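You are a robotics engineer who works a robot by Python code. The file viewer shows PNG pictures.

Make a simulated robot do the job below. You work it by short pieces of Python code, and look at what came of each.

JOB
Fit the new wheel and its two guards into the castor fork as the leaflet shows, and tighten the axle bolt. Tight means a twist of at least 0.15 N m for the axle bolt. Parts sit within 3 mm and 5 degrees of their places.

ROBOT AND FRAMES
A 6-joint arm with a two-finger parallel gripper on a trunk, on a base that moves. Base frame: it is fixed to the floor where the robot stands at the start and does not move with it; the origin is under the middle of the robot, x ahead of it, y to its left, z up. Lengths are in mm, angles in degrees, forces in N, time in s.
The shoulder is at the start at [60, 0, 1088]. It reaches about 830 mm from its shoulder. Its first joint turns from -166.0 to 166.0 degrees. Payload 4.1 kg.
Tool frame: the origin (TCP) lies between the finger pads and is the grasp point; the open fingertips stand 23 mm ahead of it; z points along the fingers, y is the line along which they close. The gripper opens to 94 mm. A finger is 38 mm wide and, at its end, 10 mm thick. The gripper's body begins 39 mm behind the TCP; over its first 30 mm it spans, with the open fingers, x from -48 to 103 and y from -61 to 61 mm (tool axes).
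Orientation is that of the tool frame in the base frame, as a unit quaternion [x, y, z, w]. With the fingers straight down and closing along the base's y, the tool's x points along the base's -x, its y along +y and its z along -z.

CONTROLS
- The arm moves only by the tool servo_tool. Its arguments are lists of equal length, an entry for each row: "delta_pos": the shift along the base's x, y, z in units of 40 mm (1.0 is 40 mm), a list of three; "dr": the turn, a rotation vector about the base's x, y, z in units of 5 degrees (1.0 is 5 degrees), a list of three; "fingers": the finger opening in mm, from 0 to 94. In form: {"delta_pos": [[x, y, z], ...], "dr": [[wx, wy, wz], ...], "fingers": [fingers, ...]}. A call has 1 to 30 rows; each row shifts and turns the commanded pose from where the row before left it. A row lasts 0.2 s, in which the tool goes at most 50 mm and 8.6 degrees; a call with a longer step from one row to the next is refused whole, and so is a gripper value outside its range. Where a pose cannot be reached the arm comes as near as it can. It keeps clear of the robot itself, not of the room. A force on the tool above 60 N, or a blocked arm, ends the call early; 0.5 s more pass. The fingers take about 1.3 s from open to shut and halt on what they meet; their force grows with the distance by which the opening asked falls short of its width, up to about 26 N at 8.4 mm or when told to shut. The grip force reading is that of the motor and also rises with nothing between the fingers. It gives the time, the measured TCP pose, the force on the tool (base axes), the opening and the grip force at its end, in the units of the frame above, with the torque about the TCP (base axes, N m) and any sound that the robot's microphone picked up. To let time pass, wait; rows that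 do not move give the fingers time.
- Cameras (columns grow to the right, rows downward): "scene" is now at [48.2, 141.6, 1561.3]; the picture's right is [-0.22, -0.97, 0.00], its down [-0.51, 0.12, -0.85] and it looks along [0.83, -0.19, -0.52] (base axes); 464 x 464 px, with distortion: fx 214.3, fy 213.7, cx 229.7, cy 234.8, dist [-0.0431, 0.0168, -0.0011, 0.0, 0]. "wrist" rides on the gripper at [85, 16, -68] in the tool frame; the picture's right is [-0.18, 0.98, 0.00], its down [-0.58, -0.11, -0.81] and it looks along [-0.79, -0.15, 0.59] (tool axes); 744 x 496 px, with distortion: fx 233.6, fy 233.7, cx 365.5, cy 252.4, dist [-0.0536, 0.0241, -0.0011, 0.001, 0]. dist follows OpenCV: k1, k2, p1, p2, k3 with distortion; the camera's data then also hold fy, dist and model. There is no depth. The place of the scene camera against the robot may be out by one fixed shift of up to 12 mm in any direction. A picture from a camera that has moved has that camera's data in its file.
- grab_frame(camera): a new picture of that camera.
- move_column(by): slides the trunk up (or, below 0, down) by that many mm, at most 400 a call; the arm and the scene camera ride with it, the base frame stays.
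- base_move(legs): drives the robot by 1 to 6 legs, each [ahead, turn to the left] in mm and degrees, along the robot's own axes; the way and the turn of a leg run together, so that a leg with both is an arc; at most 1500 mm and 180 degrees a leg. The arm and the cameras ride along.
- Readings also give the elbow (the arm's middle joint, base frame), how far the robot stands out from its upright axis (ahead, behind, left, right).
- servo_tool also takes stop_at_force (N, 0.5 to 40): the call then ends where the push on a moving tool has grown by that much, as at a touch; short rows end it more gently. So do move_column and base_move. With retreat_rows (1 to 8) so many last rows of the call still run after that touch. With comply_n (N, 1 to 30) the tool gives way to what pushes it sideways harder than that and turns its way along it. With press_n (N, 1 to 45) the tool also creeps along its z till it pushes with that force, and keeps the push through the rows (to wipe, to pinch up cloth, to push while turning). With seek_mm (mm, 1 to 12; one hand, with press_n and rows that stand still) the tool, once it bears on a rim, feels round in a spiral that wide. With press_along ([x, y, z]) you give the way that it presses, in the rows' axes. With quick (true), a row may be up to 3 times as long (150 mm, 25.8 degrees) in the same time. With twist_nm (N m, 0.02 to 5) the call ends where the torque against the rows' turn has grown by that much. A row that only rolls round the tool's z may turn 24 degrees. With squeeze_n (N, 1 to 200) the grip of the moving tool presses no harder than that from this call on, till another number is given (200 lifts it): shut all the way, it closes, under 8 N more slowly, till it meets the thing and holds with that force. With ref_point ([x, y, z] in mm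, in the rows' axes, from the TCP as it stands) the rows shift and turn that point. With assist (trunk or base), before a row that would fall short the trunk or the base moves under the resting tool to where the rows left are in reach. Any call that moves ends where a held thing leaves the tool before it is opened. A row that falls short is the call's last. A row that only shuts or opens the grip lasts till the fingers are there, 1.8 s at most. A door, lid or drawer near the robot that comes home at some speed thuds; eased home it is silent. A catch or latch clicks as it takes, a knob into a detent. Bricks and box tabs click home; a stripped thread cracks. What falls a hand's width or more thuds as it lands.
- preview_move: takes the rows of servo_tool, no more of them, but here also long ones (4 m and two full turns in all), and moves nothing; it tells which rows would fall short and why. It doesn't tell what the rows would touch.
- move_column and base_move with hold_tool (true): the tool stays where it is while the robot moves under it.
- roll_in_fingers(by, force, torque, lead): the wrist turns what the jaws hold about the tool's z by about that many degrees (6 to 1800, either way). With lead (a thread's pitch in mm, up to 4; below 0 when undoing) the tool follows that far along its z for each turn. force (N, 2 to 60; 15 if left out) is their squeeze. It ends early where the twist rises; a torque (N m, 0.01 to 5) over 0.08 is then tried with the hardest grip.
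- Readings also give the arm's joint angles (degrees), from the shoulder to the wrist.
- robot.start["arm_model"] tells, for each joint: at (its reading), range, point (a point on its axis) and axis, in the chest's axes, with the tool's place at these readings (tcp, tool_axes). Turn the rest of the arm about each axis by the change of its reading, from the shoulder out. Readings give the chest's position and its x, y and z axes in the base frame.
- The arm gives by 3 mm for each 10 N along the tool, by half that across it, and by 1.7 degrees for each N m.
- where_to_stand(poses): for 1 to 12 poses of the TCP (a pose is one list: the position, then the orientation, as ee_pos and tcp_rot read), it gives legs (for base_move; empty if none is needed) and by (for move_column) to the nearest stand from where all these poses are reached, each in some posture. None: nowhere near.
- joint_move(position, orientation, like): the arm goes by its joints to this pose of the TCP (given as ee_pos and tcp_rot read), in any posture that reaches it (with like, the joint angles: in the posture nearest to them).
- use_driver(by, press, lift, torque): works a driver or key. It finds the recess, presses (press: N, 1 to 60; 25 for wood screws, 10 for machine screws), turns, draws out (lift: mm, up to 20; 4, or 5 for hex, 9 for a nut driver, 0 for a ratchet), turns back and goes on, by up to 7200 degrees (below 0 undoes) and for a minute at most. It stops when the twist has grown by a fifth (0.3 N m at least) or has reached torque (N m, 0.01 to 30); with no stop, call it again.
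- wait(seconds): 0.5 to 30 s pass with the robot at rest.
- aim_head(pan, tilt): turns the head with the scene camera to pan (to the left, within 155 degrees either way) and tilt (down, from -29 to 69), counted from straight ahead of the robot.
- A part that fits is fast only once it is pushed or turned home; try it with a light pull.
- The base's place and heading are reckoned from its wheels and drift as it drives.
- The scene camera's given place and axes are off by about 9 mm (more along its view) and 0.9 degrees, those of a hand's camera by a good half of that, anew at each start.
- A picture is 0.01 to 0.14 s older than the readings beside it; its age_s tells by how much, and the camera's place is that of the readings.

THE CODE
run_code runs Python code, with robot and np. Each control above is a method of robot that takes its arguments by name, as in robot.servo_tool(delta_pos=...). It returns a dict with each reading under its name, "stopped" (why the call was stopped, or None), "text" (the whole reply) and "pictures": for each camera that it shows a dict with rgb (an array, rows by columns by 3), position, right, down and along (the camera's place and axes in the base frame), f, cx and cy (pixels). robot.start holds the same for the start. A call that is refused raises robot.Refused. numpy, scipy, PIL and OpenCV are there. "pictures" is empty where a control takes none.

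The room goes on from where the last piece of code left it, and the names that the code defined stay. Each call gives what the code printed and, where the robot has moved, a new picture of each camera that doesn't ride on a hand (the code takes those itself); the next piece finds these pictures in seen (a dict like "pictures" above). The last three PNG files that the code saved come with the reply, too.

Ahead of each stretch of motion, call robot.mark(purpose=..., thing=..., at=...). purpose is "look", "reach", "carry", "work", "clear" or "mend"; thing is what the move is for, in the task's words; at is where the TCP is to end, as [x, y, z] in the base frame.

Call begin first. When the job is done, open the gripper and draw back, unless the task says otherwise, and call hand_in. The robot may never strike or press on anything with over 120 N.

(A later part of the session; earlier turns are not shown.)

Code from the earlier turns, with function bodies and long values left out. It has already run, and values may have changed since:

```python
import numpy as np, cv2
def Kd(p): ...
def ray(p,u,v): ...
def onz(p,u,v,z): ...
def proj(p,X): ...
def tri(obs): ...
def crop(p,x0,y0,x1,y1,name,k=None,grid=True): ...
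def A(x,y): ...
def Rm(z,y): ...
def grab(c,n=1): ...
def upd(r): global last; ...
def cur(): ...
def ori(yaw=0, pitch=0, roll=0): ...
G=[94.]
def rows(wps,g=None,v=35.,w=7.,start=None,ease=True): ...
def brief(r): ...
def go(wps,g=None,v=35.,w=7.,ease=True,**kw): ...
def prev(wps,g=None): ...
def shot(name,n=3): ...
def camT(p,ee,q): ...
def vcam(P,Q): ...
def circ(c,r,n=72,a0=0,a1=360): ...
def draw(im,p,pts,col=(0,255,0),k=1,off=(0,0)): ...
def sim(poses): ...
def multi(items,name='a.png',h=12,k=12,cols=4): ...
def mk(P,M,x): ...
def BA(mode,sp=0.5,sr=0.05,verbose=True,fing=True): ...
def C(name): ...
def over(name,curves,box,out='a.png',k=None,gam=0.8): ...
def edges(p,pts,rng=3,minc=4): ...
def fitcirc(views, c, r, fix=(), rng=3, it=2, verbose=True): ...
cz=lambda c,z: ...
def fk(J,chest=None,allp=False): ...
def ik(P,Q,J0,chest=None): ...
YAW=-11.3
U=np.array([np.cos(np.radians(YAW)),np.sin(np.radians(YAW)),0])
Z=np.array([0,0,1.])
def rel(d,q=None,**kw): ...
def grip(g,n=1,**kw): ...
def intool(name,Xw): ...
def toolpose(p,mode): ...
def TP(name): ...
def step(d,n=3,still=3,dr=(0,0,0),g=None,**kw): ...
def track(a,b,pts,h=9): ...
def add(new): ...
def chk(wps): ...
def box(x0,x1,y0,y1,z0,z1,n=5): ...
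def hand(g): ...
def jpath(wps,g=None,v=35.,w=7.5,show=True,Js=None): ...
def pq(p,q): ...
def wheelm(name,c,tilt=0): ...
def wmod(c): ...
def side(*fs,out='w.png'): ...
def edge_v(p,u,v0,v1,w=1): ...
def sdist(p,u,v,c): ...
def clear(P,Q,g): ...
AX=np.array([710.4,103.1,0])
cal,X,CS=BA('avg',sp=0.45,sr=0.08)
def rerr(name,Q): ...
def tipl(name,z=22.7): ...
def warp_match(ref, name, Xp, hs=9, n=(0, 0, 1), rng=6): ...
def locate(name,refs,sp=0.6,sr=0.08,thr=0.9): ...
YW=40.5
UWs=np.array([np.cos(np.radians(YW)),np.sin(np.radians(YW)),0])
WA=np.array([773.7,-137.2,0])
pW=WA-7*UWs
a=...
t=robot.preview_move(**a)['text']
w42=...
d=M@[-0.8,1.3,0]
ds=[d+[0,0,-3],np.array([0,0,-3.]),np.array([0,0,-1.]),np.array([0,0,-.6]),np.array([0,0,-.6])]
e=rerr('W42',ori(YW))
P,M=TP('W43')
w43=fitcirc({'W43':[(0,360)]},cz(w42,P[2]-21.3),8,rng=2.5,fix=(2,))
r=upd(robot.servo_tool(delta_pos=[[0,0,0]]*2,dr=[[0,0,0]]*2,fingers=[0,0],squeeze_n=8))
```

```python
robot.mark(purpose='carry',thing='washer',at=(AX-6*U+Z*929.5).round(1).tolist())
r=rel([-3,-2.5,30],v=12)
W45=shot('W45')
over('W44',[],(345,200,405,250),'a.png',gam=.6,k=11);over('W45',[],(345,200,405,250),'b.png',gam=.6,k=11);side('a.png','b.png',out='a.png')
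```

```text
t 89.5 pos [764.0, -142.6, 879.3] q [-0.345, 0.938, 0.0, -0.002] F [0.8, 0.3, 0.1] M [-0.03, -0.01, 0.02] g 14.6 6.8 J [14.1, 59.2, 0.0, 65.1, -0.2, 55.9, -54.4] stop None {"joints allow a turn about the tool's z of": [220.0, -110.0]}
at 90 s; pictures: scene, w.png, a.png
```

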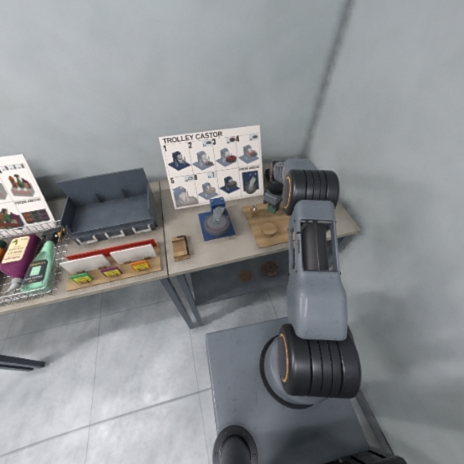

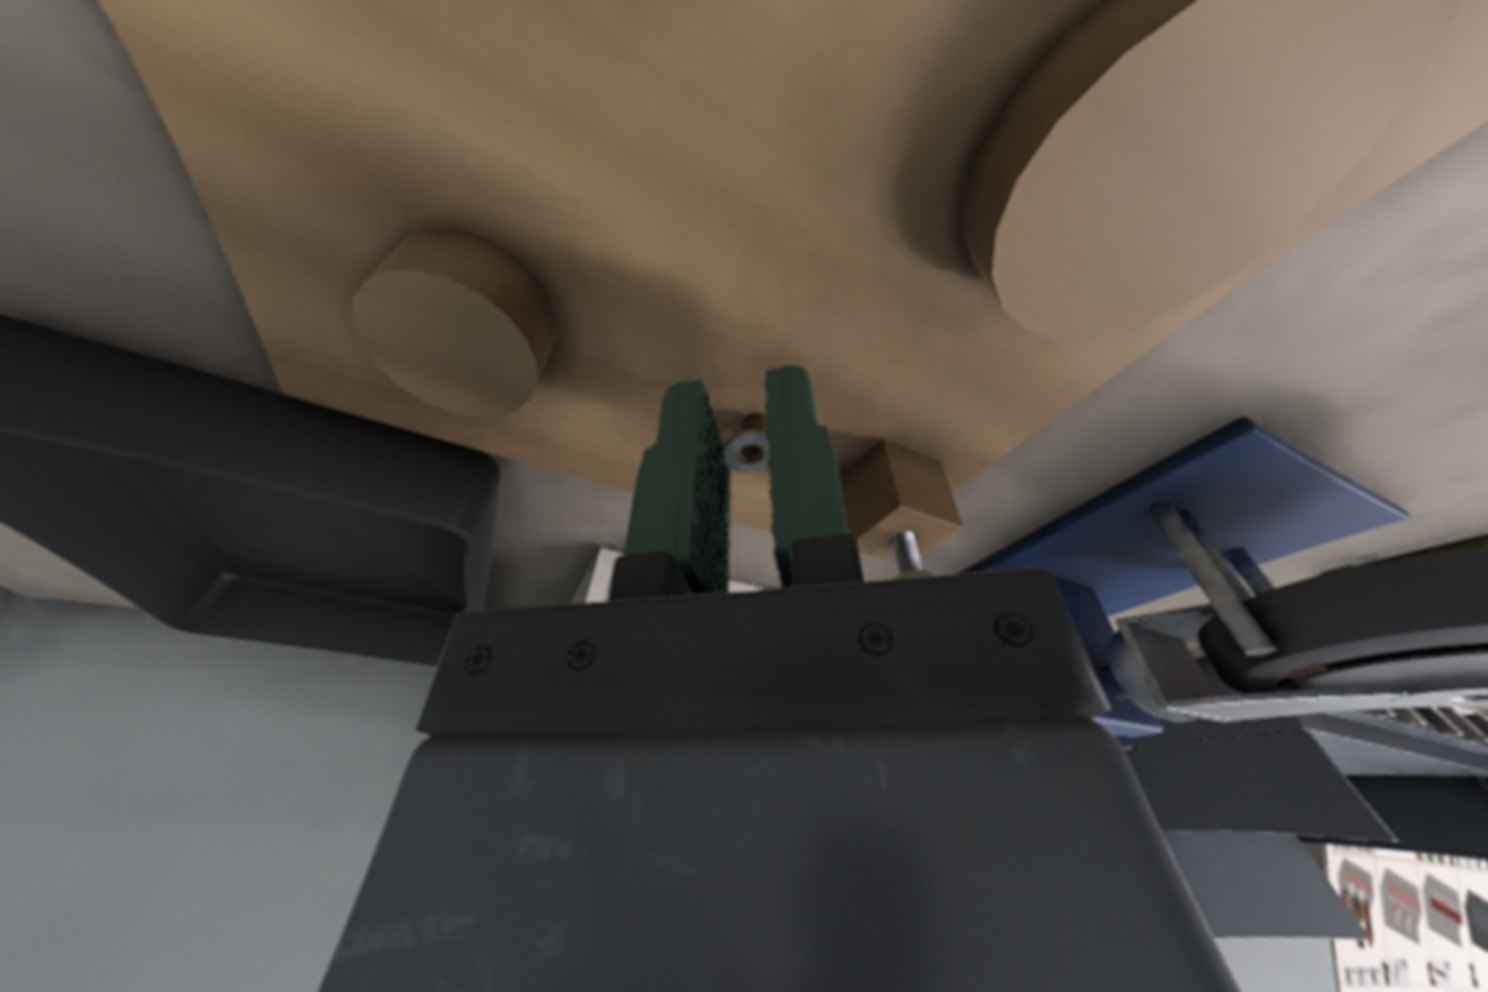

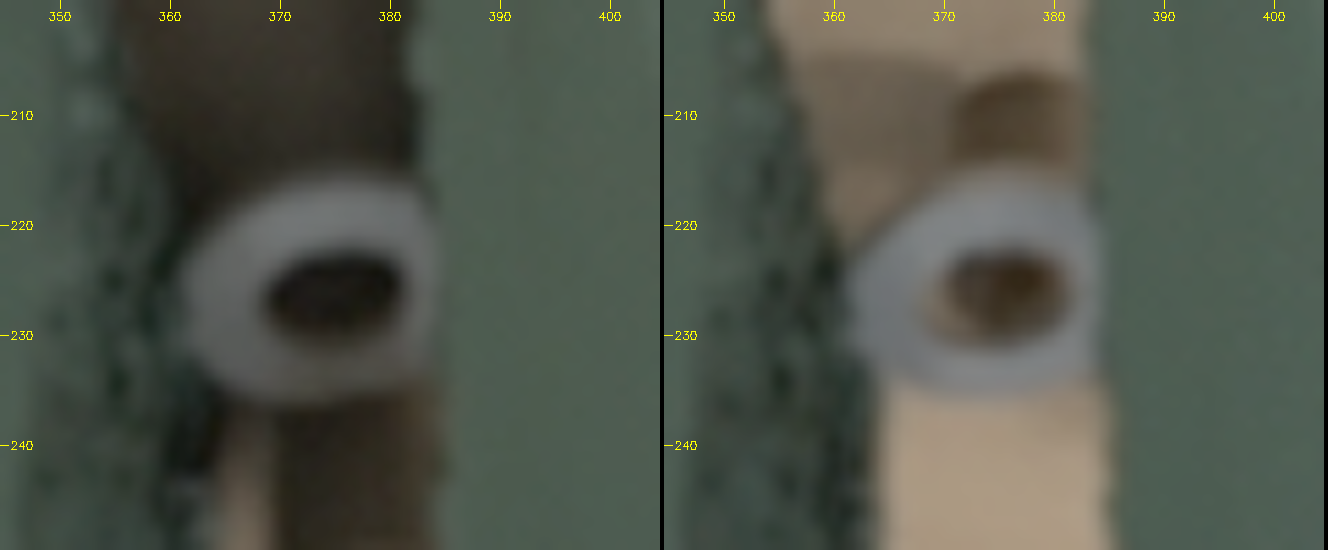

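```python
r=go([([748,-125,925],ori(32)),([712,50,950],ori(-5)),(AX-6.7*U+Z*945,ori(YAW)),(AX-6.7*U+Z*934,ori(YAW))],v=28)
W46=shot('W46');REF={'W41':['pFL','pFR','mFL'],'W14':['pFL','pFR','mFL']};locate('W46',REF);print(rerr('W46',ori(YAW)))
P,M=TP('W46');print(P+M@[-6.7,0,19])
g46=fitcirc({'W46':[(30,110),(150,190),(225,320)]},cz(AX,901),35.75,rng=2.5,fix=(2,));print(intool('W46',g46))
over('W46',[circ(cz(AX,906.1),15,24),circ(cz(AX,901),36),circ(cz(AX,897.3),47.5),circ(X['postTL'],4,12),circ(X['postTR'],4,12)],(280,120,470,300),'a.png')
```

```text
t 92.7 pos [704.3, 105.0, 933.6] q [0.095, 0.995, -0.002, -0.001] F [0.6, 0.0, 0.4] M [0.02, -0.02, -0.02] g 14.6 7.2 J [-11.6, 41.5, 0.0, 88.1, -0.3, 50.5, 22.9] stop None {"joints allow a turn about the tool's z of": [150.0, -190.0]}
W46 n 6 shift [-0.29 -1.53  0.59 -0.07  0.03  0.  ] res [-0.1 -0.1  0.1 -0.2 -0.2  0.1  0.   0.1 -0.   0.3  0.1 -0. ] TCP [703.66 103.26 934.72]
[ 0.24309577 -0.06191114 -0.39040654]
[710.21716025 101.91575623 915.7143816 ]
[710.72 102.78 901.    35.69] n 38 med 0.1
[-7.03  1.01 33.71]
at 93 s; pictures: scene, w.png, a.png
```

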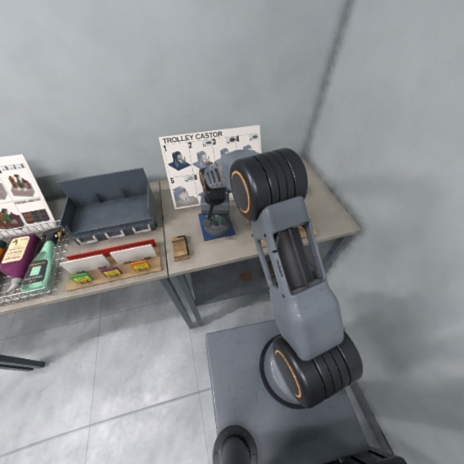

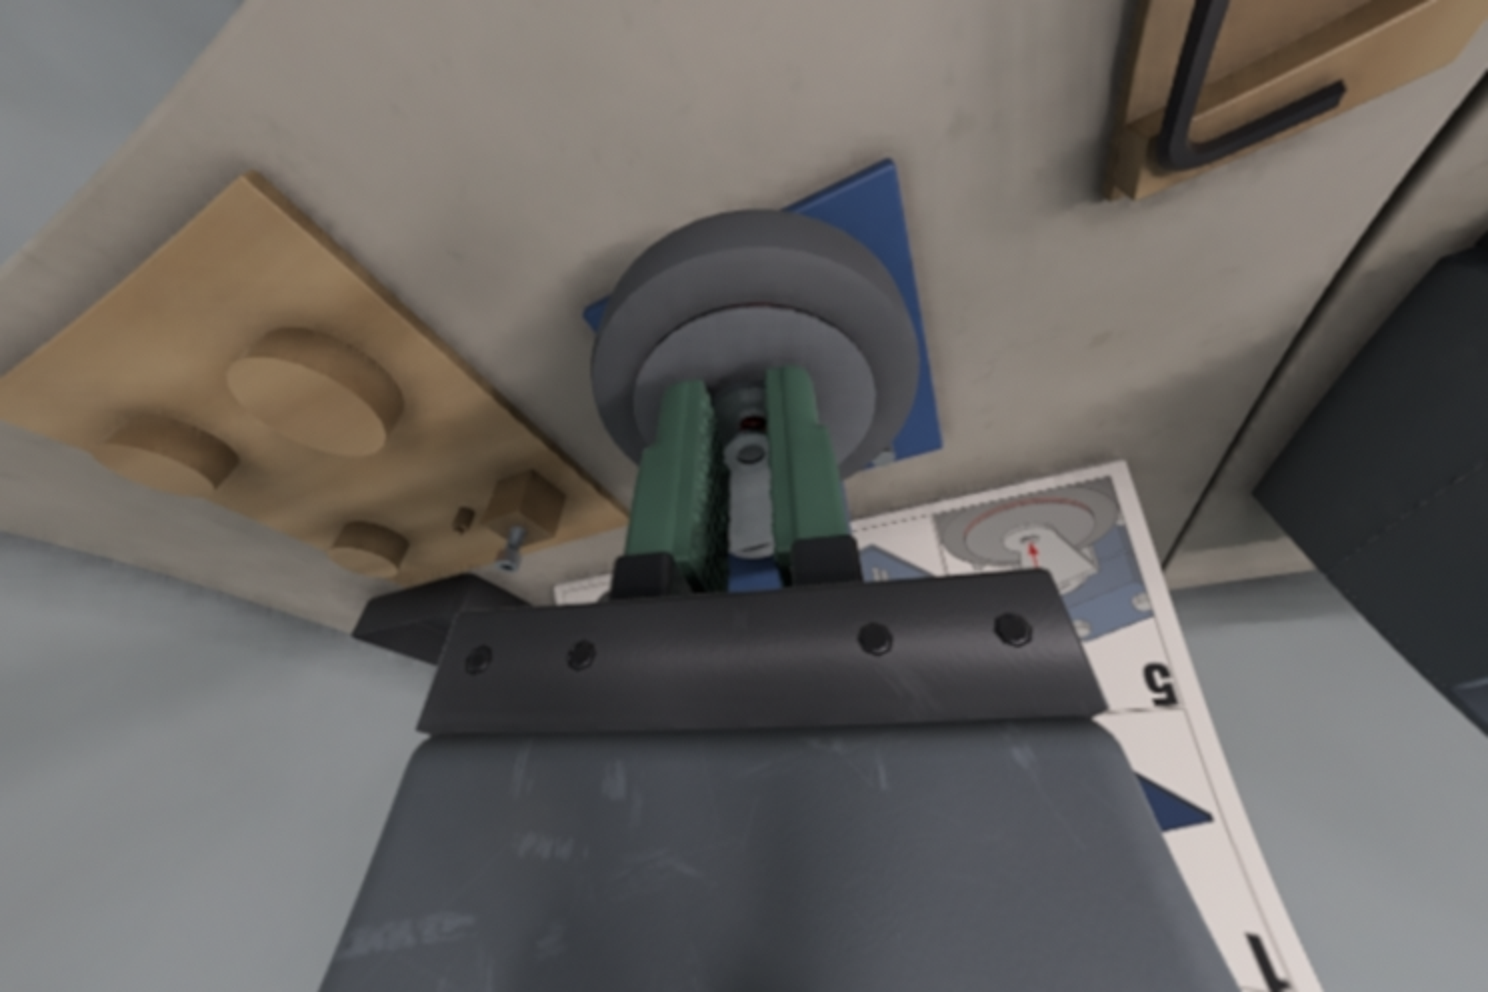

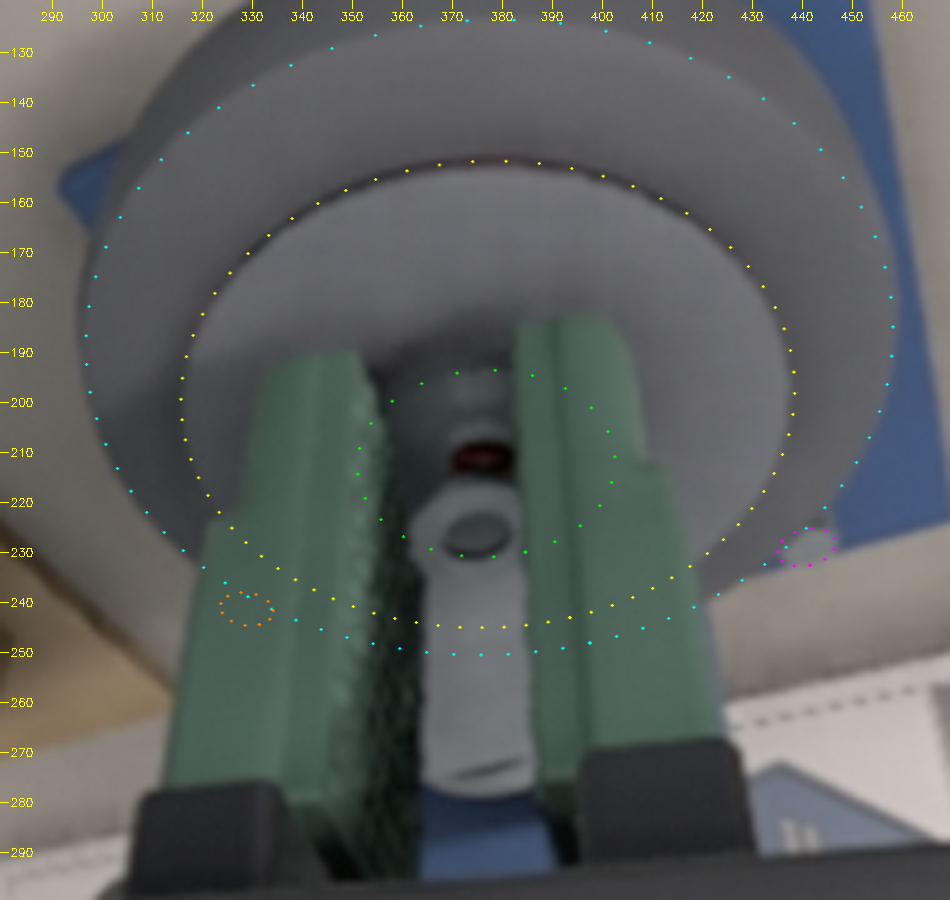

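```python
ds=[[0.2,1.0,-2.5],[0,0,-1.5],[0,0,-.8],[0,0,-.5]]
r=upd(robot.servo_tool(delta_pos=(np.array(ds)/40).tolist()+[[0,0,0]]*3,dr=[[0,0,0]]*7,fingers=[0]*7,stop_at_force=5));brief(r)
for i in range(3):
    if r['stopped'] or r['mean force'][2]>0.6: break
    r=step([0,0,-.5],n=1,still=3)
W47=shot('W47');locate('W47',REF)
P,M=TP('W47');print(P+M@[-6.7,0,19])
g47=fitcirc({'W47':[(30,110),(150,190),(225,320)]},cz(AX,901),35.75,rng=2.5,fix=(2,));print(intool('W47',g47))
over('W47',[circ(cz(AX,906.1),15,24),circ(cz(AX,906.1),5,12)],(330,180,420,260),'w.png')
```

```text
t 94.3 pos [704.7, 106.4, 930.3] q [0.095, 0.995, -0.002, -0.001] F [0.1, -0.2, -0.3] M [0.01, 0.02, 0.0] g 14.6 7.0 J [-11.8, 42.1, 0.0, 88.0, -0.3, 50.0, 23.0] stop None {'mean force': [0.14, -0.21, -0.05], "joints allow a turn about the tool's z of": [150.0, -190.0]}
t 95.2 pos [705.1, 106.4, 930.0] q [0.095, 0.995, -0.002, -0.001] F [-3.0, 0.1, 2.8] M [0.03, 0.05, 0.02] g 14.6 7.1 J [-11.8, 42.3, 0.0, 87.7, -0.2, 50.1, 22.9] stop None {'mean force': [-1.48, 0.04, 1.78], "joints allow a turn about the tool's z of": [150.0, -190.0]}
W47 n 6 shift [ 0.2  -1.08  0.08 -0.03 -0.01  0.04] res [-0.  -0.1  0.  -0.2  0.   0.2  0.   0.1 -0.2  0.2  0.  -0.1] TCP [704.47 104.66 929.63]
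[711.02974198 103.32174597 910.62801803]
[710.67 102.7  901.    35.69] n 36 med 0.11
[-6.47 -0.64 28.63]
at 95 s; pictures: scene, w.png
```

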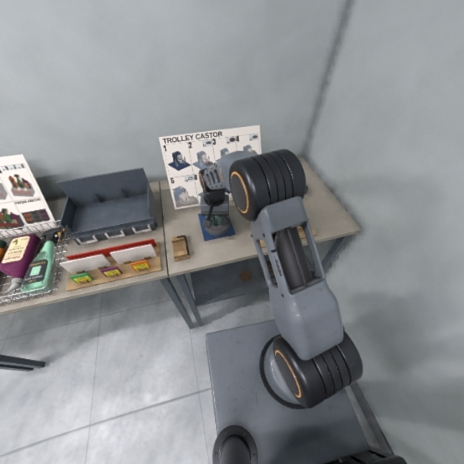

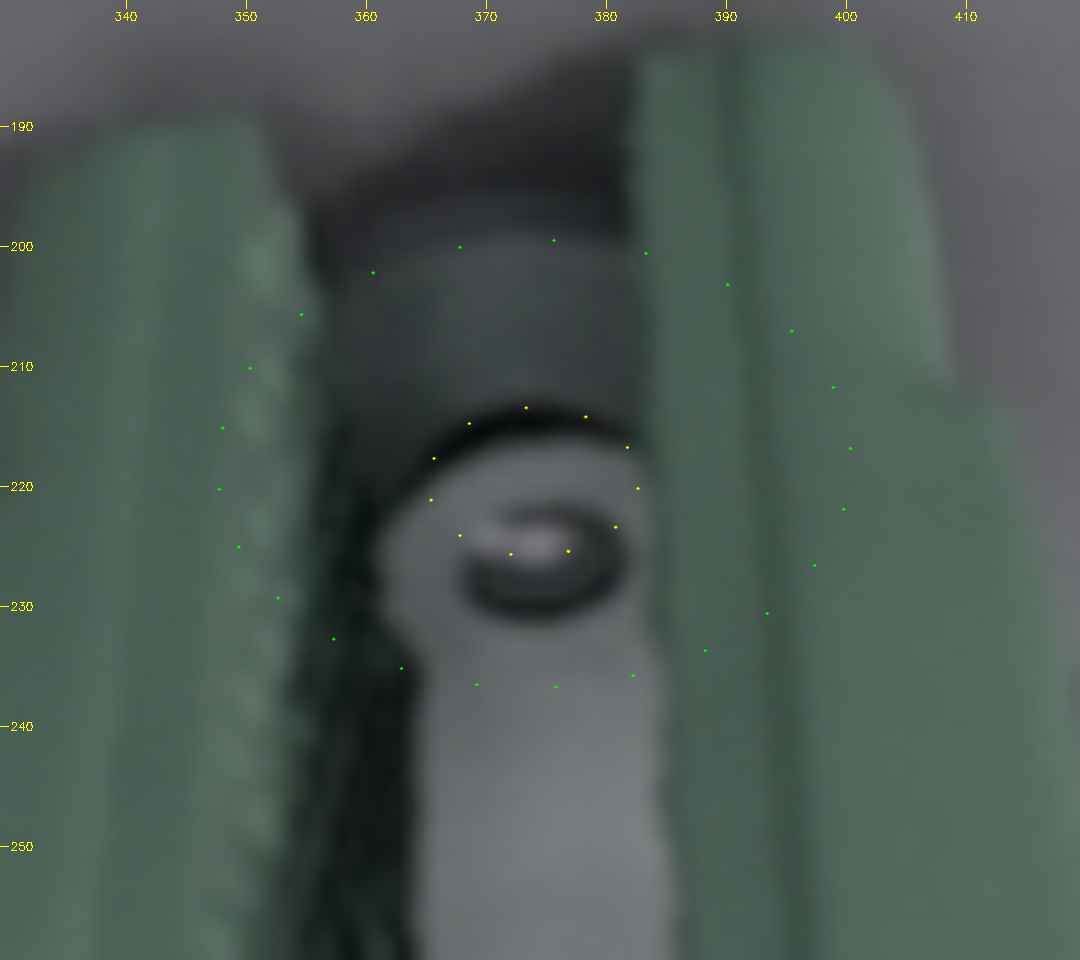

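```python
r=upd(robot.servo_tool(delta_pos=[[-0.65/40,-0.1/40,0.45/40]]+[[0,0,0]]*4,dr=[[0,0,0]]*5,fingers=[0,0,18.5,18.5,18.5]));G[0]=18.5;brief(r)
W48=shot('W48');locate('W48',REF)
w48=fitcirc({'W48':[(130,380)]},cz(AX,907.7),8,rng=3,fix=(2,))
over('W48',[circ(cz(AX,906.1),15,24),circ(cz(AX,907.7),8,16)],(330,180,420,260),'w.png')
```

```text
t 96.5 pos [704.8, 106.4, 930.0] q [0.095, 0.995, -0.002, -0.001] F [0.1, -0.9, 0.0] M [0.03, -0.01, 0.01] g 18.3 0.0 J [-11.8, 42.2, 0.0, 87.9, -0.2, 50.0, 22.9] stop None {'mean force': [-0.06, 0.05, 0.3], "joints allow a turn about the tool's z of": [150.0, -190.0]}
W48 n 6 shift [ 0.27 -1.04  0.06 -0.02 -0.02  0.02] res [-0.  -0.1  0.  -0.2 -0.   0.1  0.   0.1 -0.2  0.2  0.1 -0.1] TCP [704.24 104.73 929.62]
[710.46 102.56 907.7    5.99] n 42 med 0.37
at 97 s; pictures: scene, w.png
```

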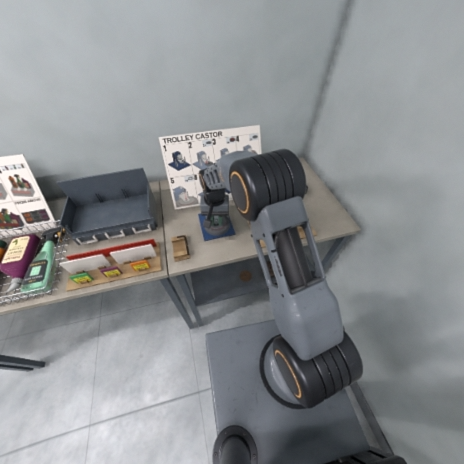

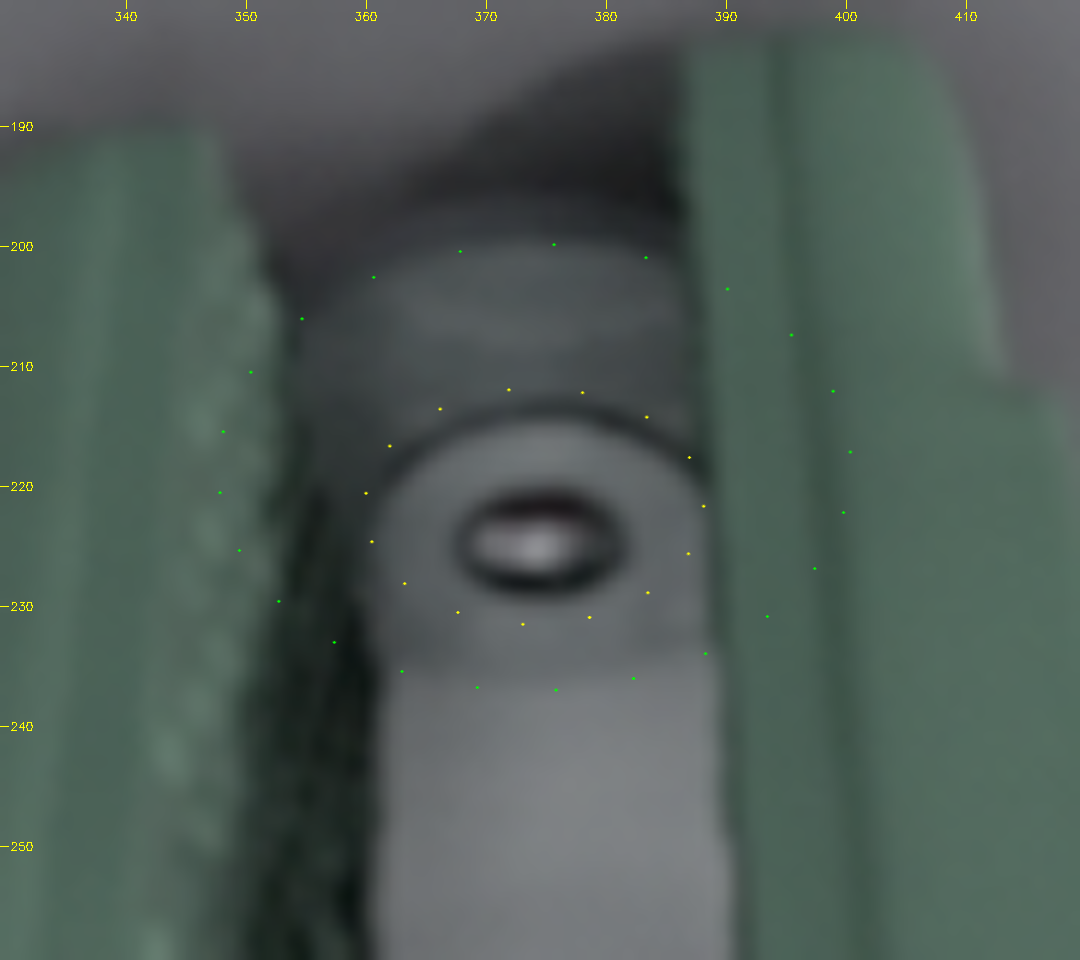

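```python
print(onz(C('W48'),374.6,224.8,907.8))
r=upd(robot.servo_tool(delta_pos=[[0,0,0]]*3,dr=[[0,0,0]]*3,fingers=[14.5]*3,squeeze_n=3));G[0]=14.5;brief(r)
W49=shot('W49');locate('W49',REF)
over('W49',[circ(cz(AX,906.1),15,24),circ(cz(AX,907.8),8,16)],(330,180,420,260),'w.png')
```

```text
[712.46504692 102.71469034 907.8       ]
t 97.3 pos [704.9, 106.6, 930.0] q [0.095, 0.995, -0.002, -0.001] F [0.8, -0.7, 0.0] M [-0.01, 0.01, 0.03] g 14.9 0.9 J [-11.8, 42.2, 0.0, 87.9, -0.2, 50.0, 23.0] stop None {'mean force': [-0.19, 0.01, 0.05], "joints allow a turn about the tool's z of": [150.0, -190.0]}
W49 n 6 shift [ 0.2  -1.05  0.08 -0.04 -0.    0.02] res [-0.1 -0.1  0.1 -0.1 -0.1  0.1 -0.   0.1 -0.1  0.3  0.1 -0.1] TCP [704.27 104.85 929.65]
at 97 s; pictures: scene, w.png
```

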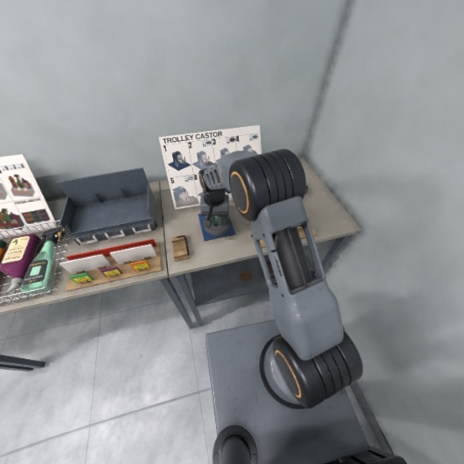

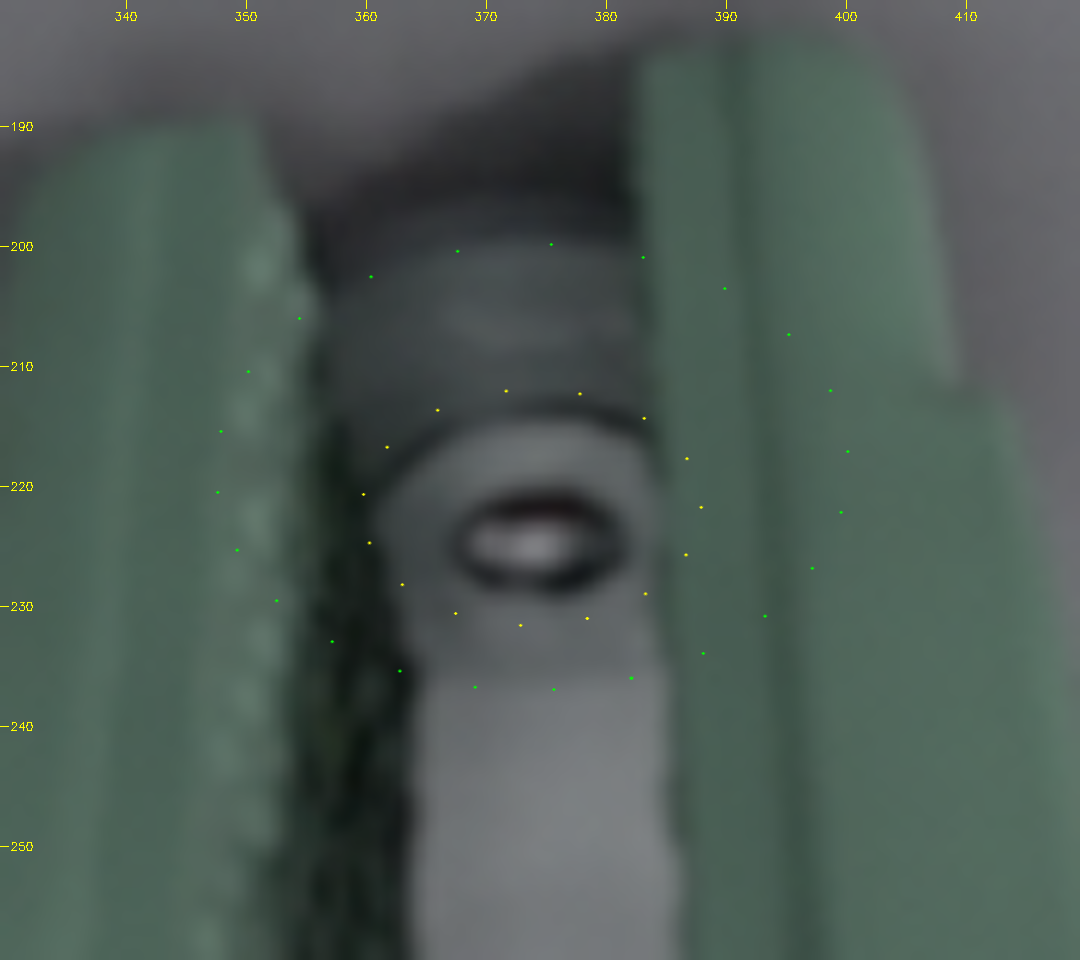

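```python
r=step([-2.0,0.2,0.35],n=2,still=2)
W50=shot('W50');locate('W50',REF)
print(onz(C('W50'),374.6,224.8,TP('W50')[0][2]-21.85))
over('W50',[circ(cz(AX,906.1),15,24),circ(cz(AX,907.8),8,16),circ(cz(AX,907.8),4.2,12)],(330,180,420,260),'w.png')
```

```text
t 98.2 pos [702.9, 105.8, 928.6] q [0.095, 0.995, -0.002, -0.001] F [0.1, -0.4, 0.1] M [-0.03, -0.01, -0.05] g 14.9 1.2 J [-11.9, 41.9, 0.0, 88.4, -0.2, 49.8, 23.1] stop None {'mean force': [-0.21, -0.2, 0.28], "joints allow a turn about the tool's z of": [150.0, -190.0]}
W50 n 6 shift [-0.11 -0.87  0.38 -0.02  0.   -0.1 ] res [-0.1 -0.1  0.2 -0.1 -0.1 -0.  -0.   0.2 -0.   0.3  0.1 -0.2] TCP [702.34 105.14 929.91]
[710.58046845 103.1424025  908.05898001]
at 98 s; pictures: scene, w.png
```

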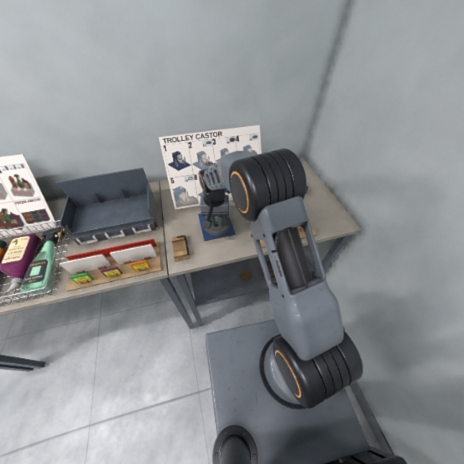

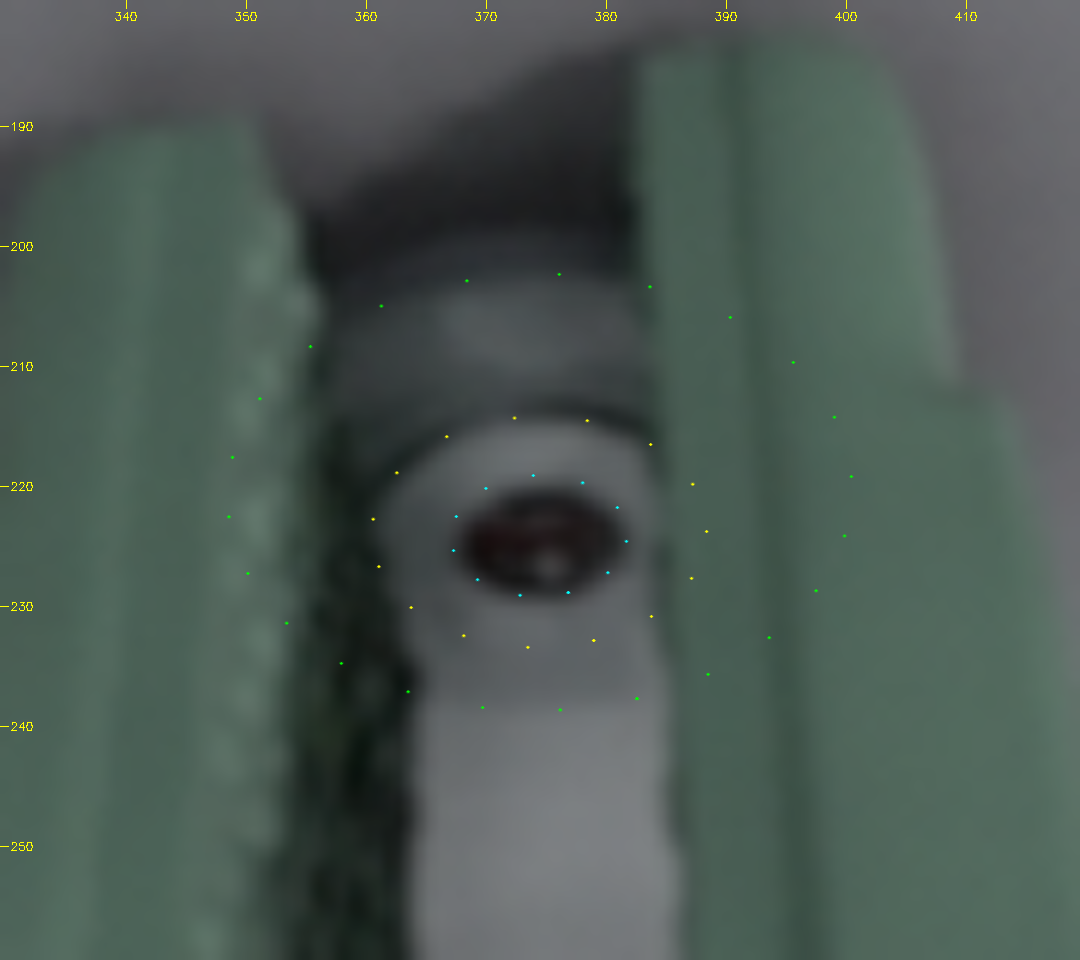

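```python
robot.mark(purpose='clear',thing='washer',at=[702,105,945])
r=upd(robot.servo_tool(delta_pos=[[0,0,0],[0,0,0],[0,0,.1],[0,0,.25]],dr=[[0,0,0]]*4,fingers=[22,22,34,34],squeeze_n=200));G[0]=34;brief(r)
W51=shot('W51');locate('W51',REF)
w51=fitcirc({'W51':[(0,360)]},cz(AX,907.8),4.0,rng=2,fix=(2,))
fitcirc({'W51':[(100,290)]},cz(AX,906.1),15,rng=1.6,fix=(2,))
over('W51',[circ(cz(AX,906.1),15,24),circ(cz(AX,907.8),8,16)],(330,165,420,245),'a.png')
BO=np.array([781.3,-67.3,0])
robot.mark(purpose='reach',thing='axle bolt',at=[781.3,-67.3,900])
r=go([([725,40,950],ori(YAW)),(BO+[-4,8,935],None),(BO+[0,0,912],None)],g=30)
W52=shot('W52');print(TP('W52')[0],rerr('W52',ori(YAW)))
over('W52',[circ(cz(BO,883.4),6.5,16),circ(cz(BO,875.4),6.5,16),circ(cz(BO,860),4,12)],(320,150,430,250),'b.png')
```

```text
t 99.8 pos [701.5, 106.1, 943.6] q [0.095, 0.995, -0.002, -0.001] F [-0.2, 0.5, 0.3] M [-0.01, -0.02, 0.01] g 33.8 0.0 J [-12.0, 40.2, 0.0, 88.5, -0.2, 51.3, 23.2] stop None {"joints allow a turn about the tool's z of": [150.0, -190.0]}
W51 n 6 shift [-0.07 -0.57  0.35 -0.03  0.    0.01] res [-0.1 -0.1  0.1 -0.1 -0.2  0.   0.   0.1 -0.1  0.3  0.2 -0. ] TCP [701.03 105.39 944.19]
[710.92 103.07 907.8    3.97] n 72 med 0.09
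[710.38 102.86 906.1   15.07] n 38 med 0.09
t 101.9 pos [781.1, -68.1, 912.1] q [0.1, 0.995, -0.002, 0.0] F [-0.5, 0.8, -0.2] M [0.0, -0.01, -0.02] g 29.8 0.1 J [6.6, 56.3, 0.0, 64.6, -0.2, 59.1, 5.0] stop None {"joints allow a turn about the tool's z of": [160.0, -170.0]}
[780.25143484 -68.39190223 912.57229973] [0.19877501 0.02271355 0.07275114]
at 102 s; pictures: scene, a.png, w.png, b.png
```

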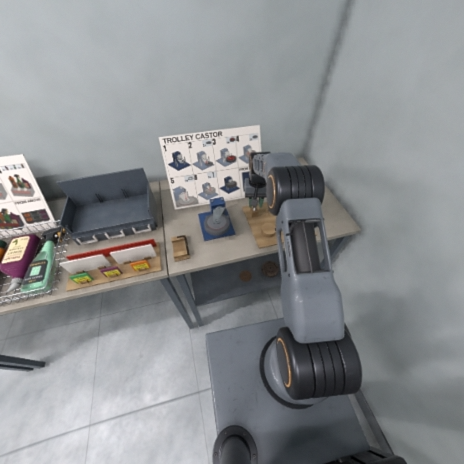

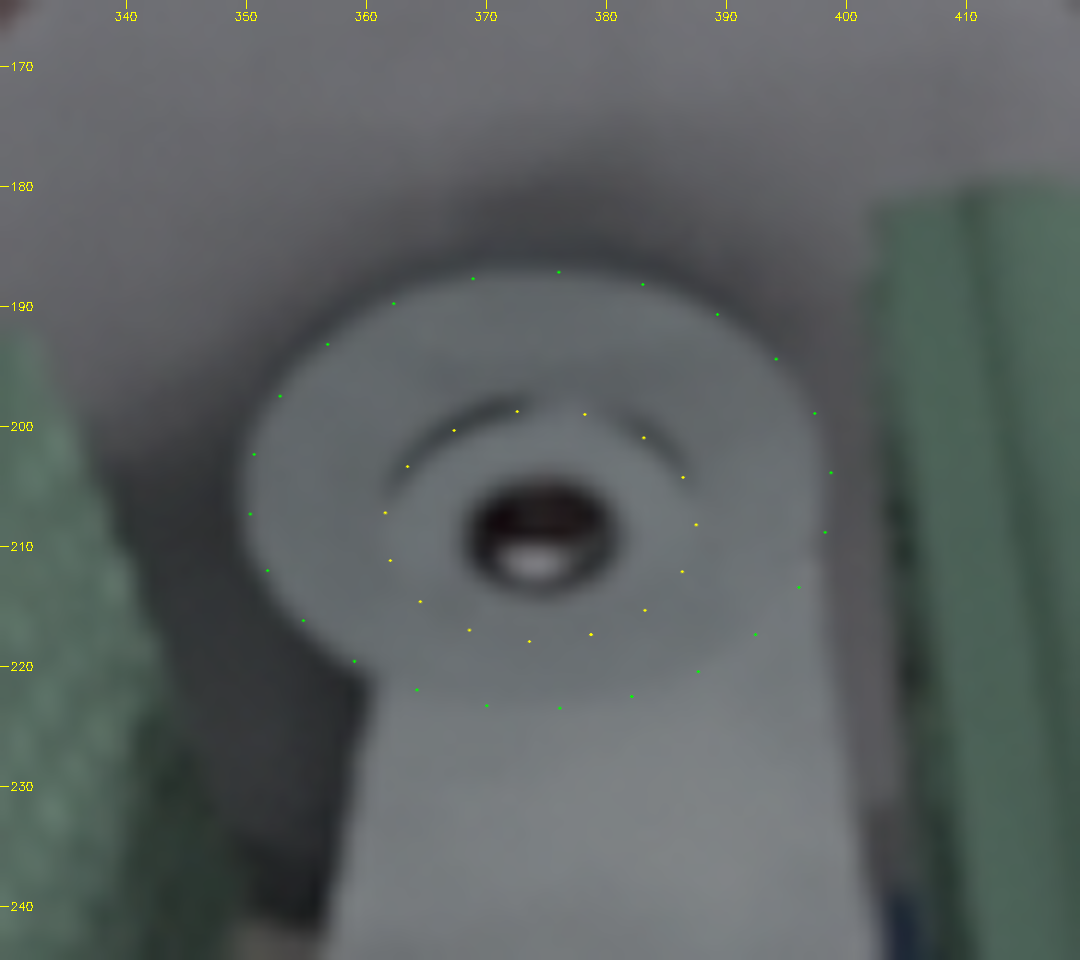

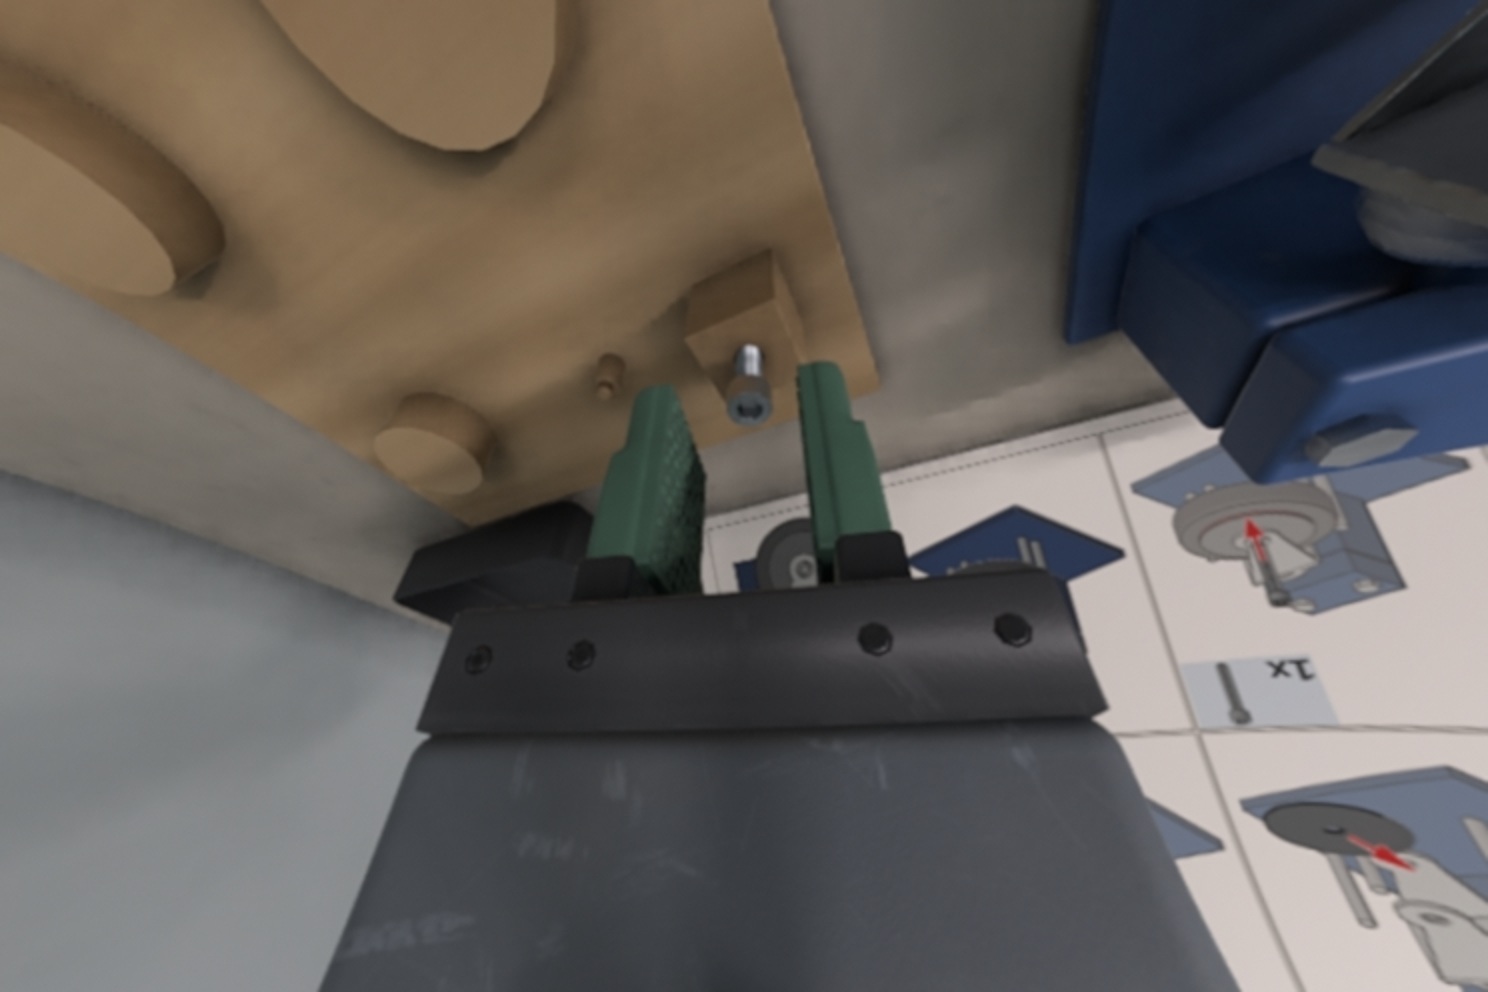

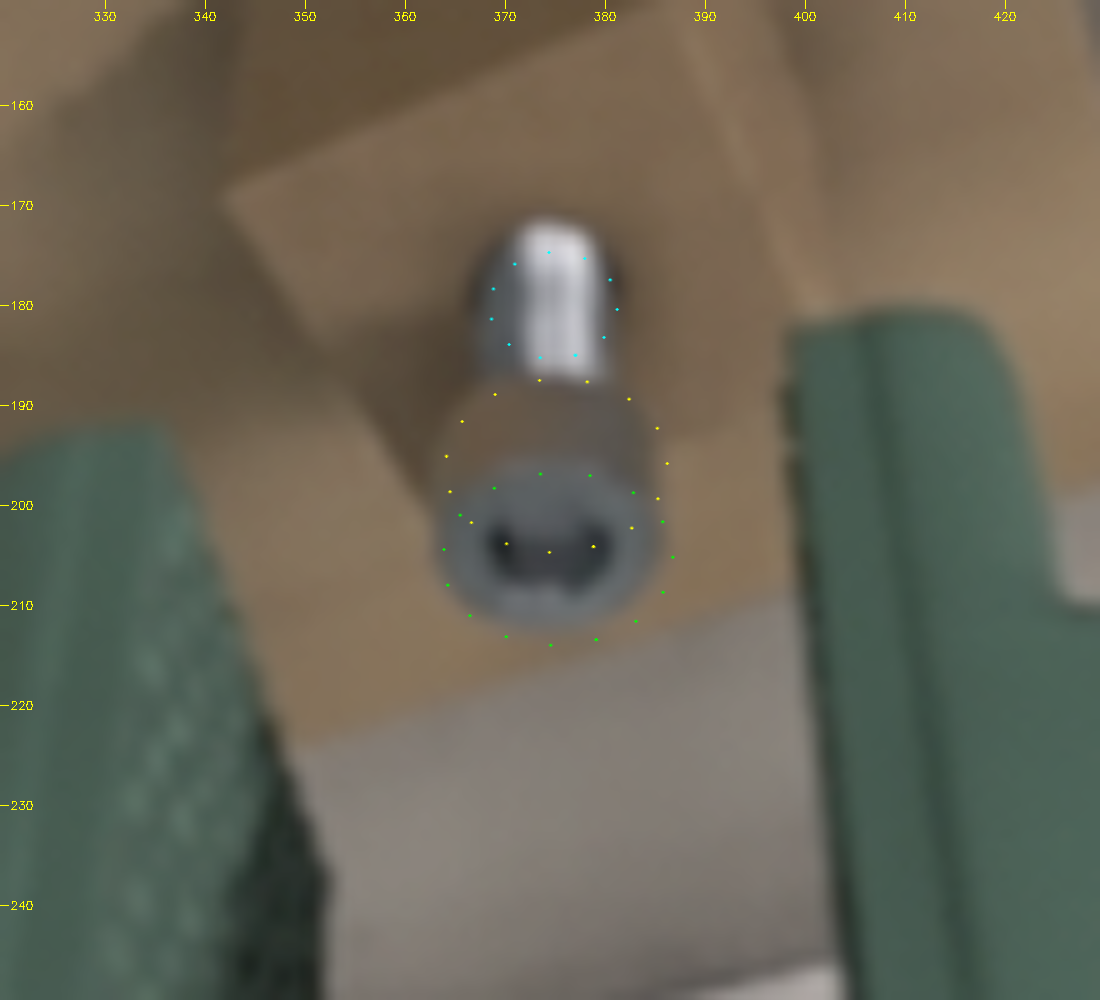

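```python
b=onz(C('W52'),374.4,204.2,883.0);print(b,intool('W52',b))
bm=[circ(cz(X['bolt'],883.4),6.5,16),circ(cz(X['bolt'],875.4),6.5,16),circ(cz(X['bolt'],857),4,12)]
over('W19',bm,(335,45,400,100),'a.png',k=8);over('W5',bm,(650,265,725,320),'b.png',k=8);side('a.png','b.png')
```

```text
[780.3800111  -67.48562129 883.        ] [ 0.08  1.01 29.57]
at 102 s; pictures: w.png
```

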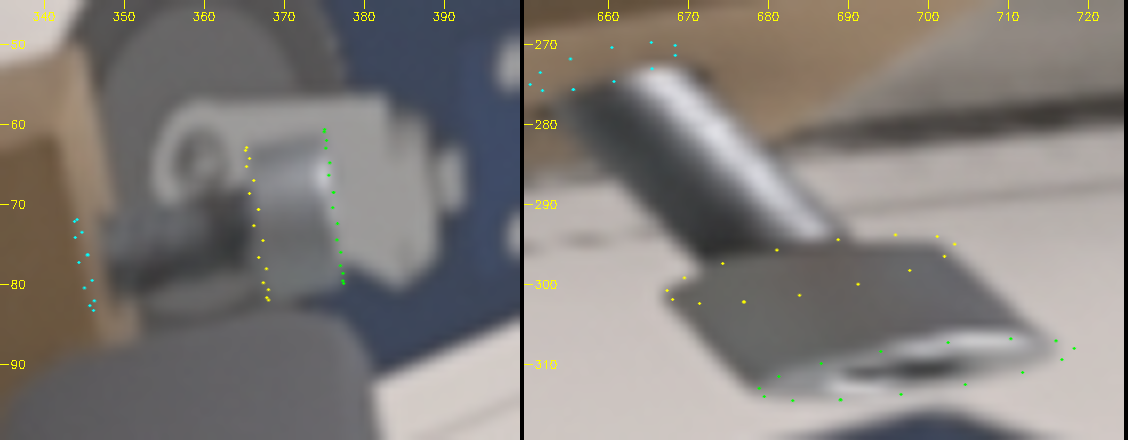

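```python
b=onz(C('W52'),374.4,204.2,883.4);d=np.array(cz(b,900.0))-TP('W52')[0];print(d)
r=step(d,n=4,still=1,dr=rerr('W52',ori(YAW))*[.6,1,0],g=19)
W53=shot('W53');print(TP('W53')[0],rerr('W53',ori(YAW)))
X['blk']=onz(C('W52'),342,169,859);X['b52']=b;X['peg']=onz(C('W52'),302.5,197,845.4);X['mBL']=onz(C('W52'),438,193,827);X['pBR']=onz(C('W52'),536,171,827)
locate('W53',{'W52':['blk','b52','peg','pBR']},thr=.8);print(intool('W53',b))
P,M=TP('W53')
over('W53',[circ(P+M@[0,0,16.6],6.5,16),circ(b,6.5,16)],(320,160,430,260),'w.png')
```

```text
[ -0.21089553   1.0293108  -12.57229973]
t 103.1 pos [781.7, -66.6, 899.6] q [0.099, 0.995, 0.002, 0.0] F [0.5, 0.1, 0.0] M [0.0, 0.01, -0.01] g 18.4 0.1 J [6.7, 57.6, 0.0, 64.5, 0.3, 57.9, 4.6] stop None {"joints allow a turn about the tool's z of": [160.0, -170.0]}
[782.18560049 -66.95045972 899.88900279] [-0.27606246  0.0239374   0.1322042 ]
W53 n 3 shift [-1.6  -0.4   0.36 -0.    0.    0.06] res [-0.4  0.5  0.1 -0.5  0.2 -0. ] TCP [780.59 -67.35 900.25]
[ 0.52 -0.2  16.85]
at 103 s; pictures: scene, w.png
```

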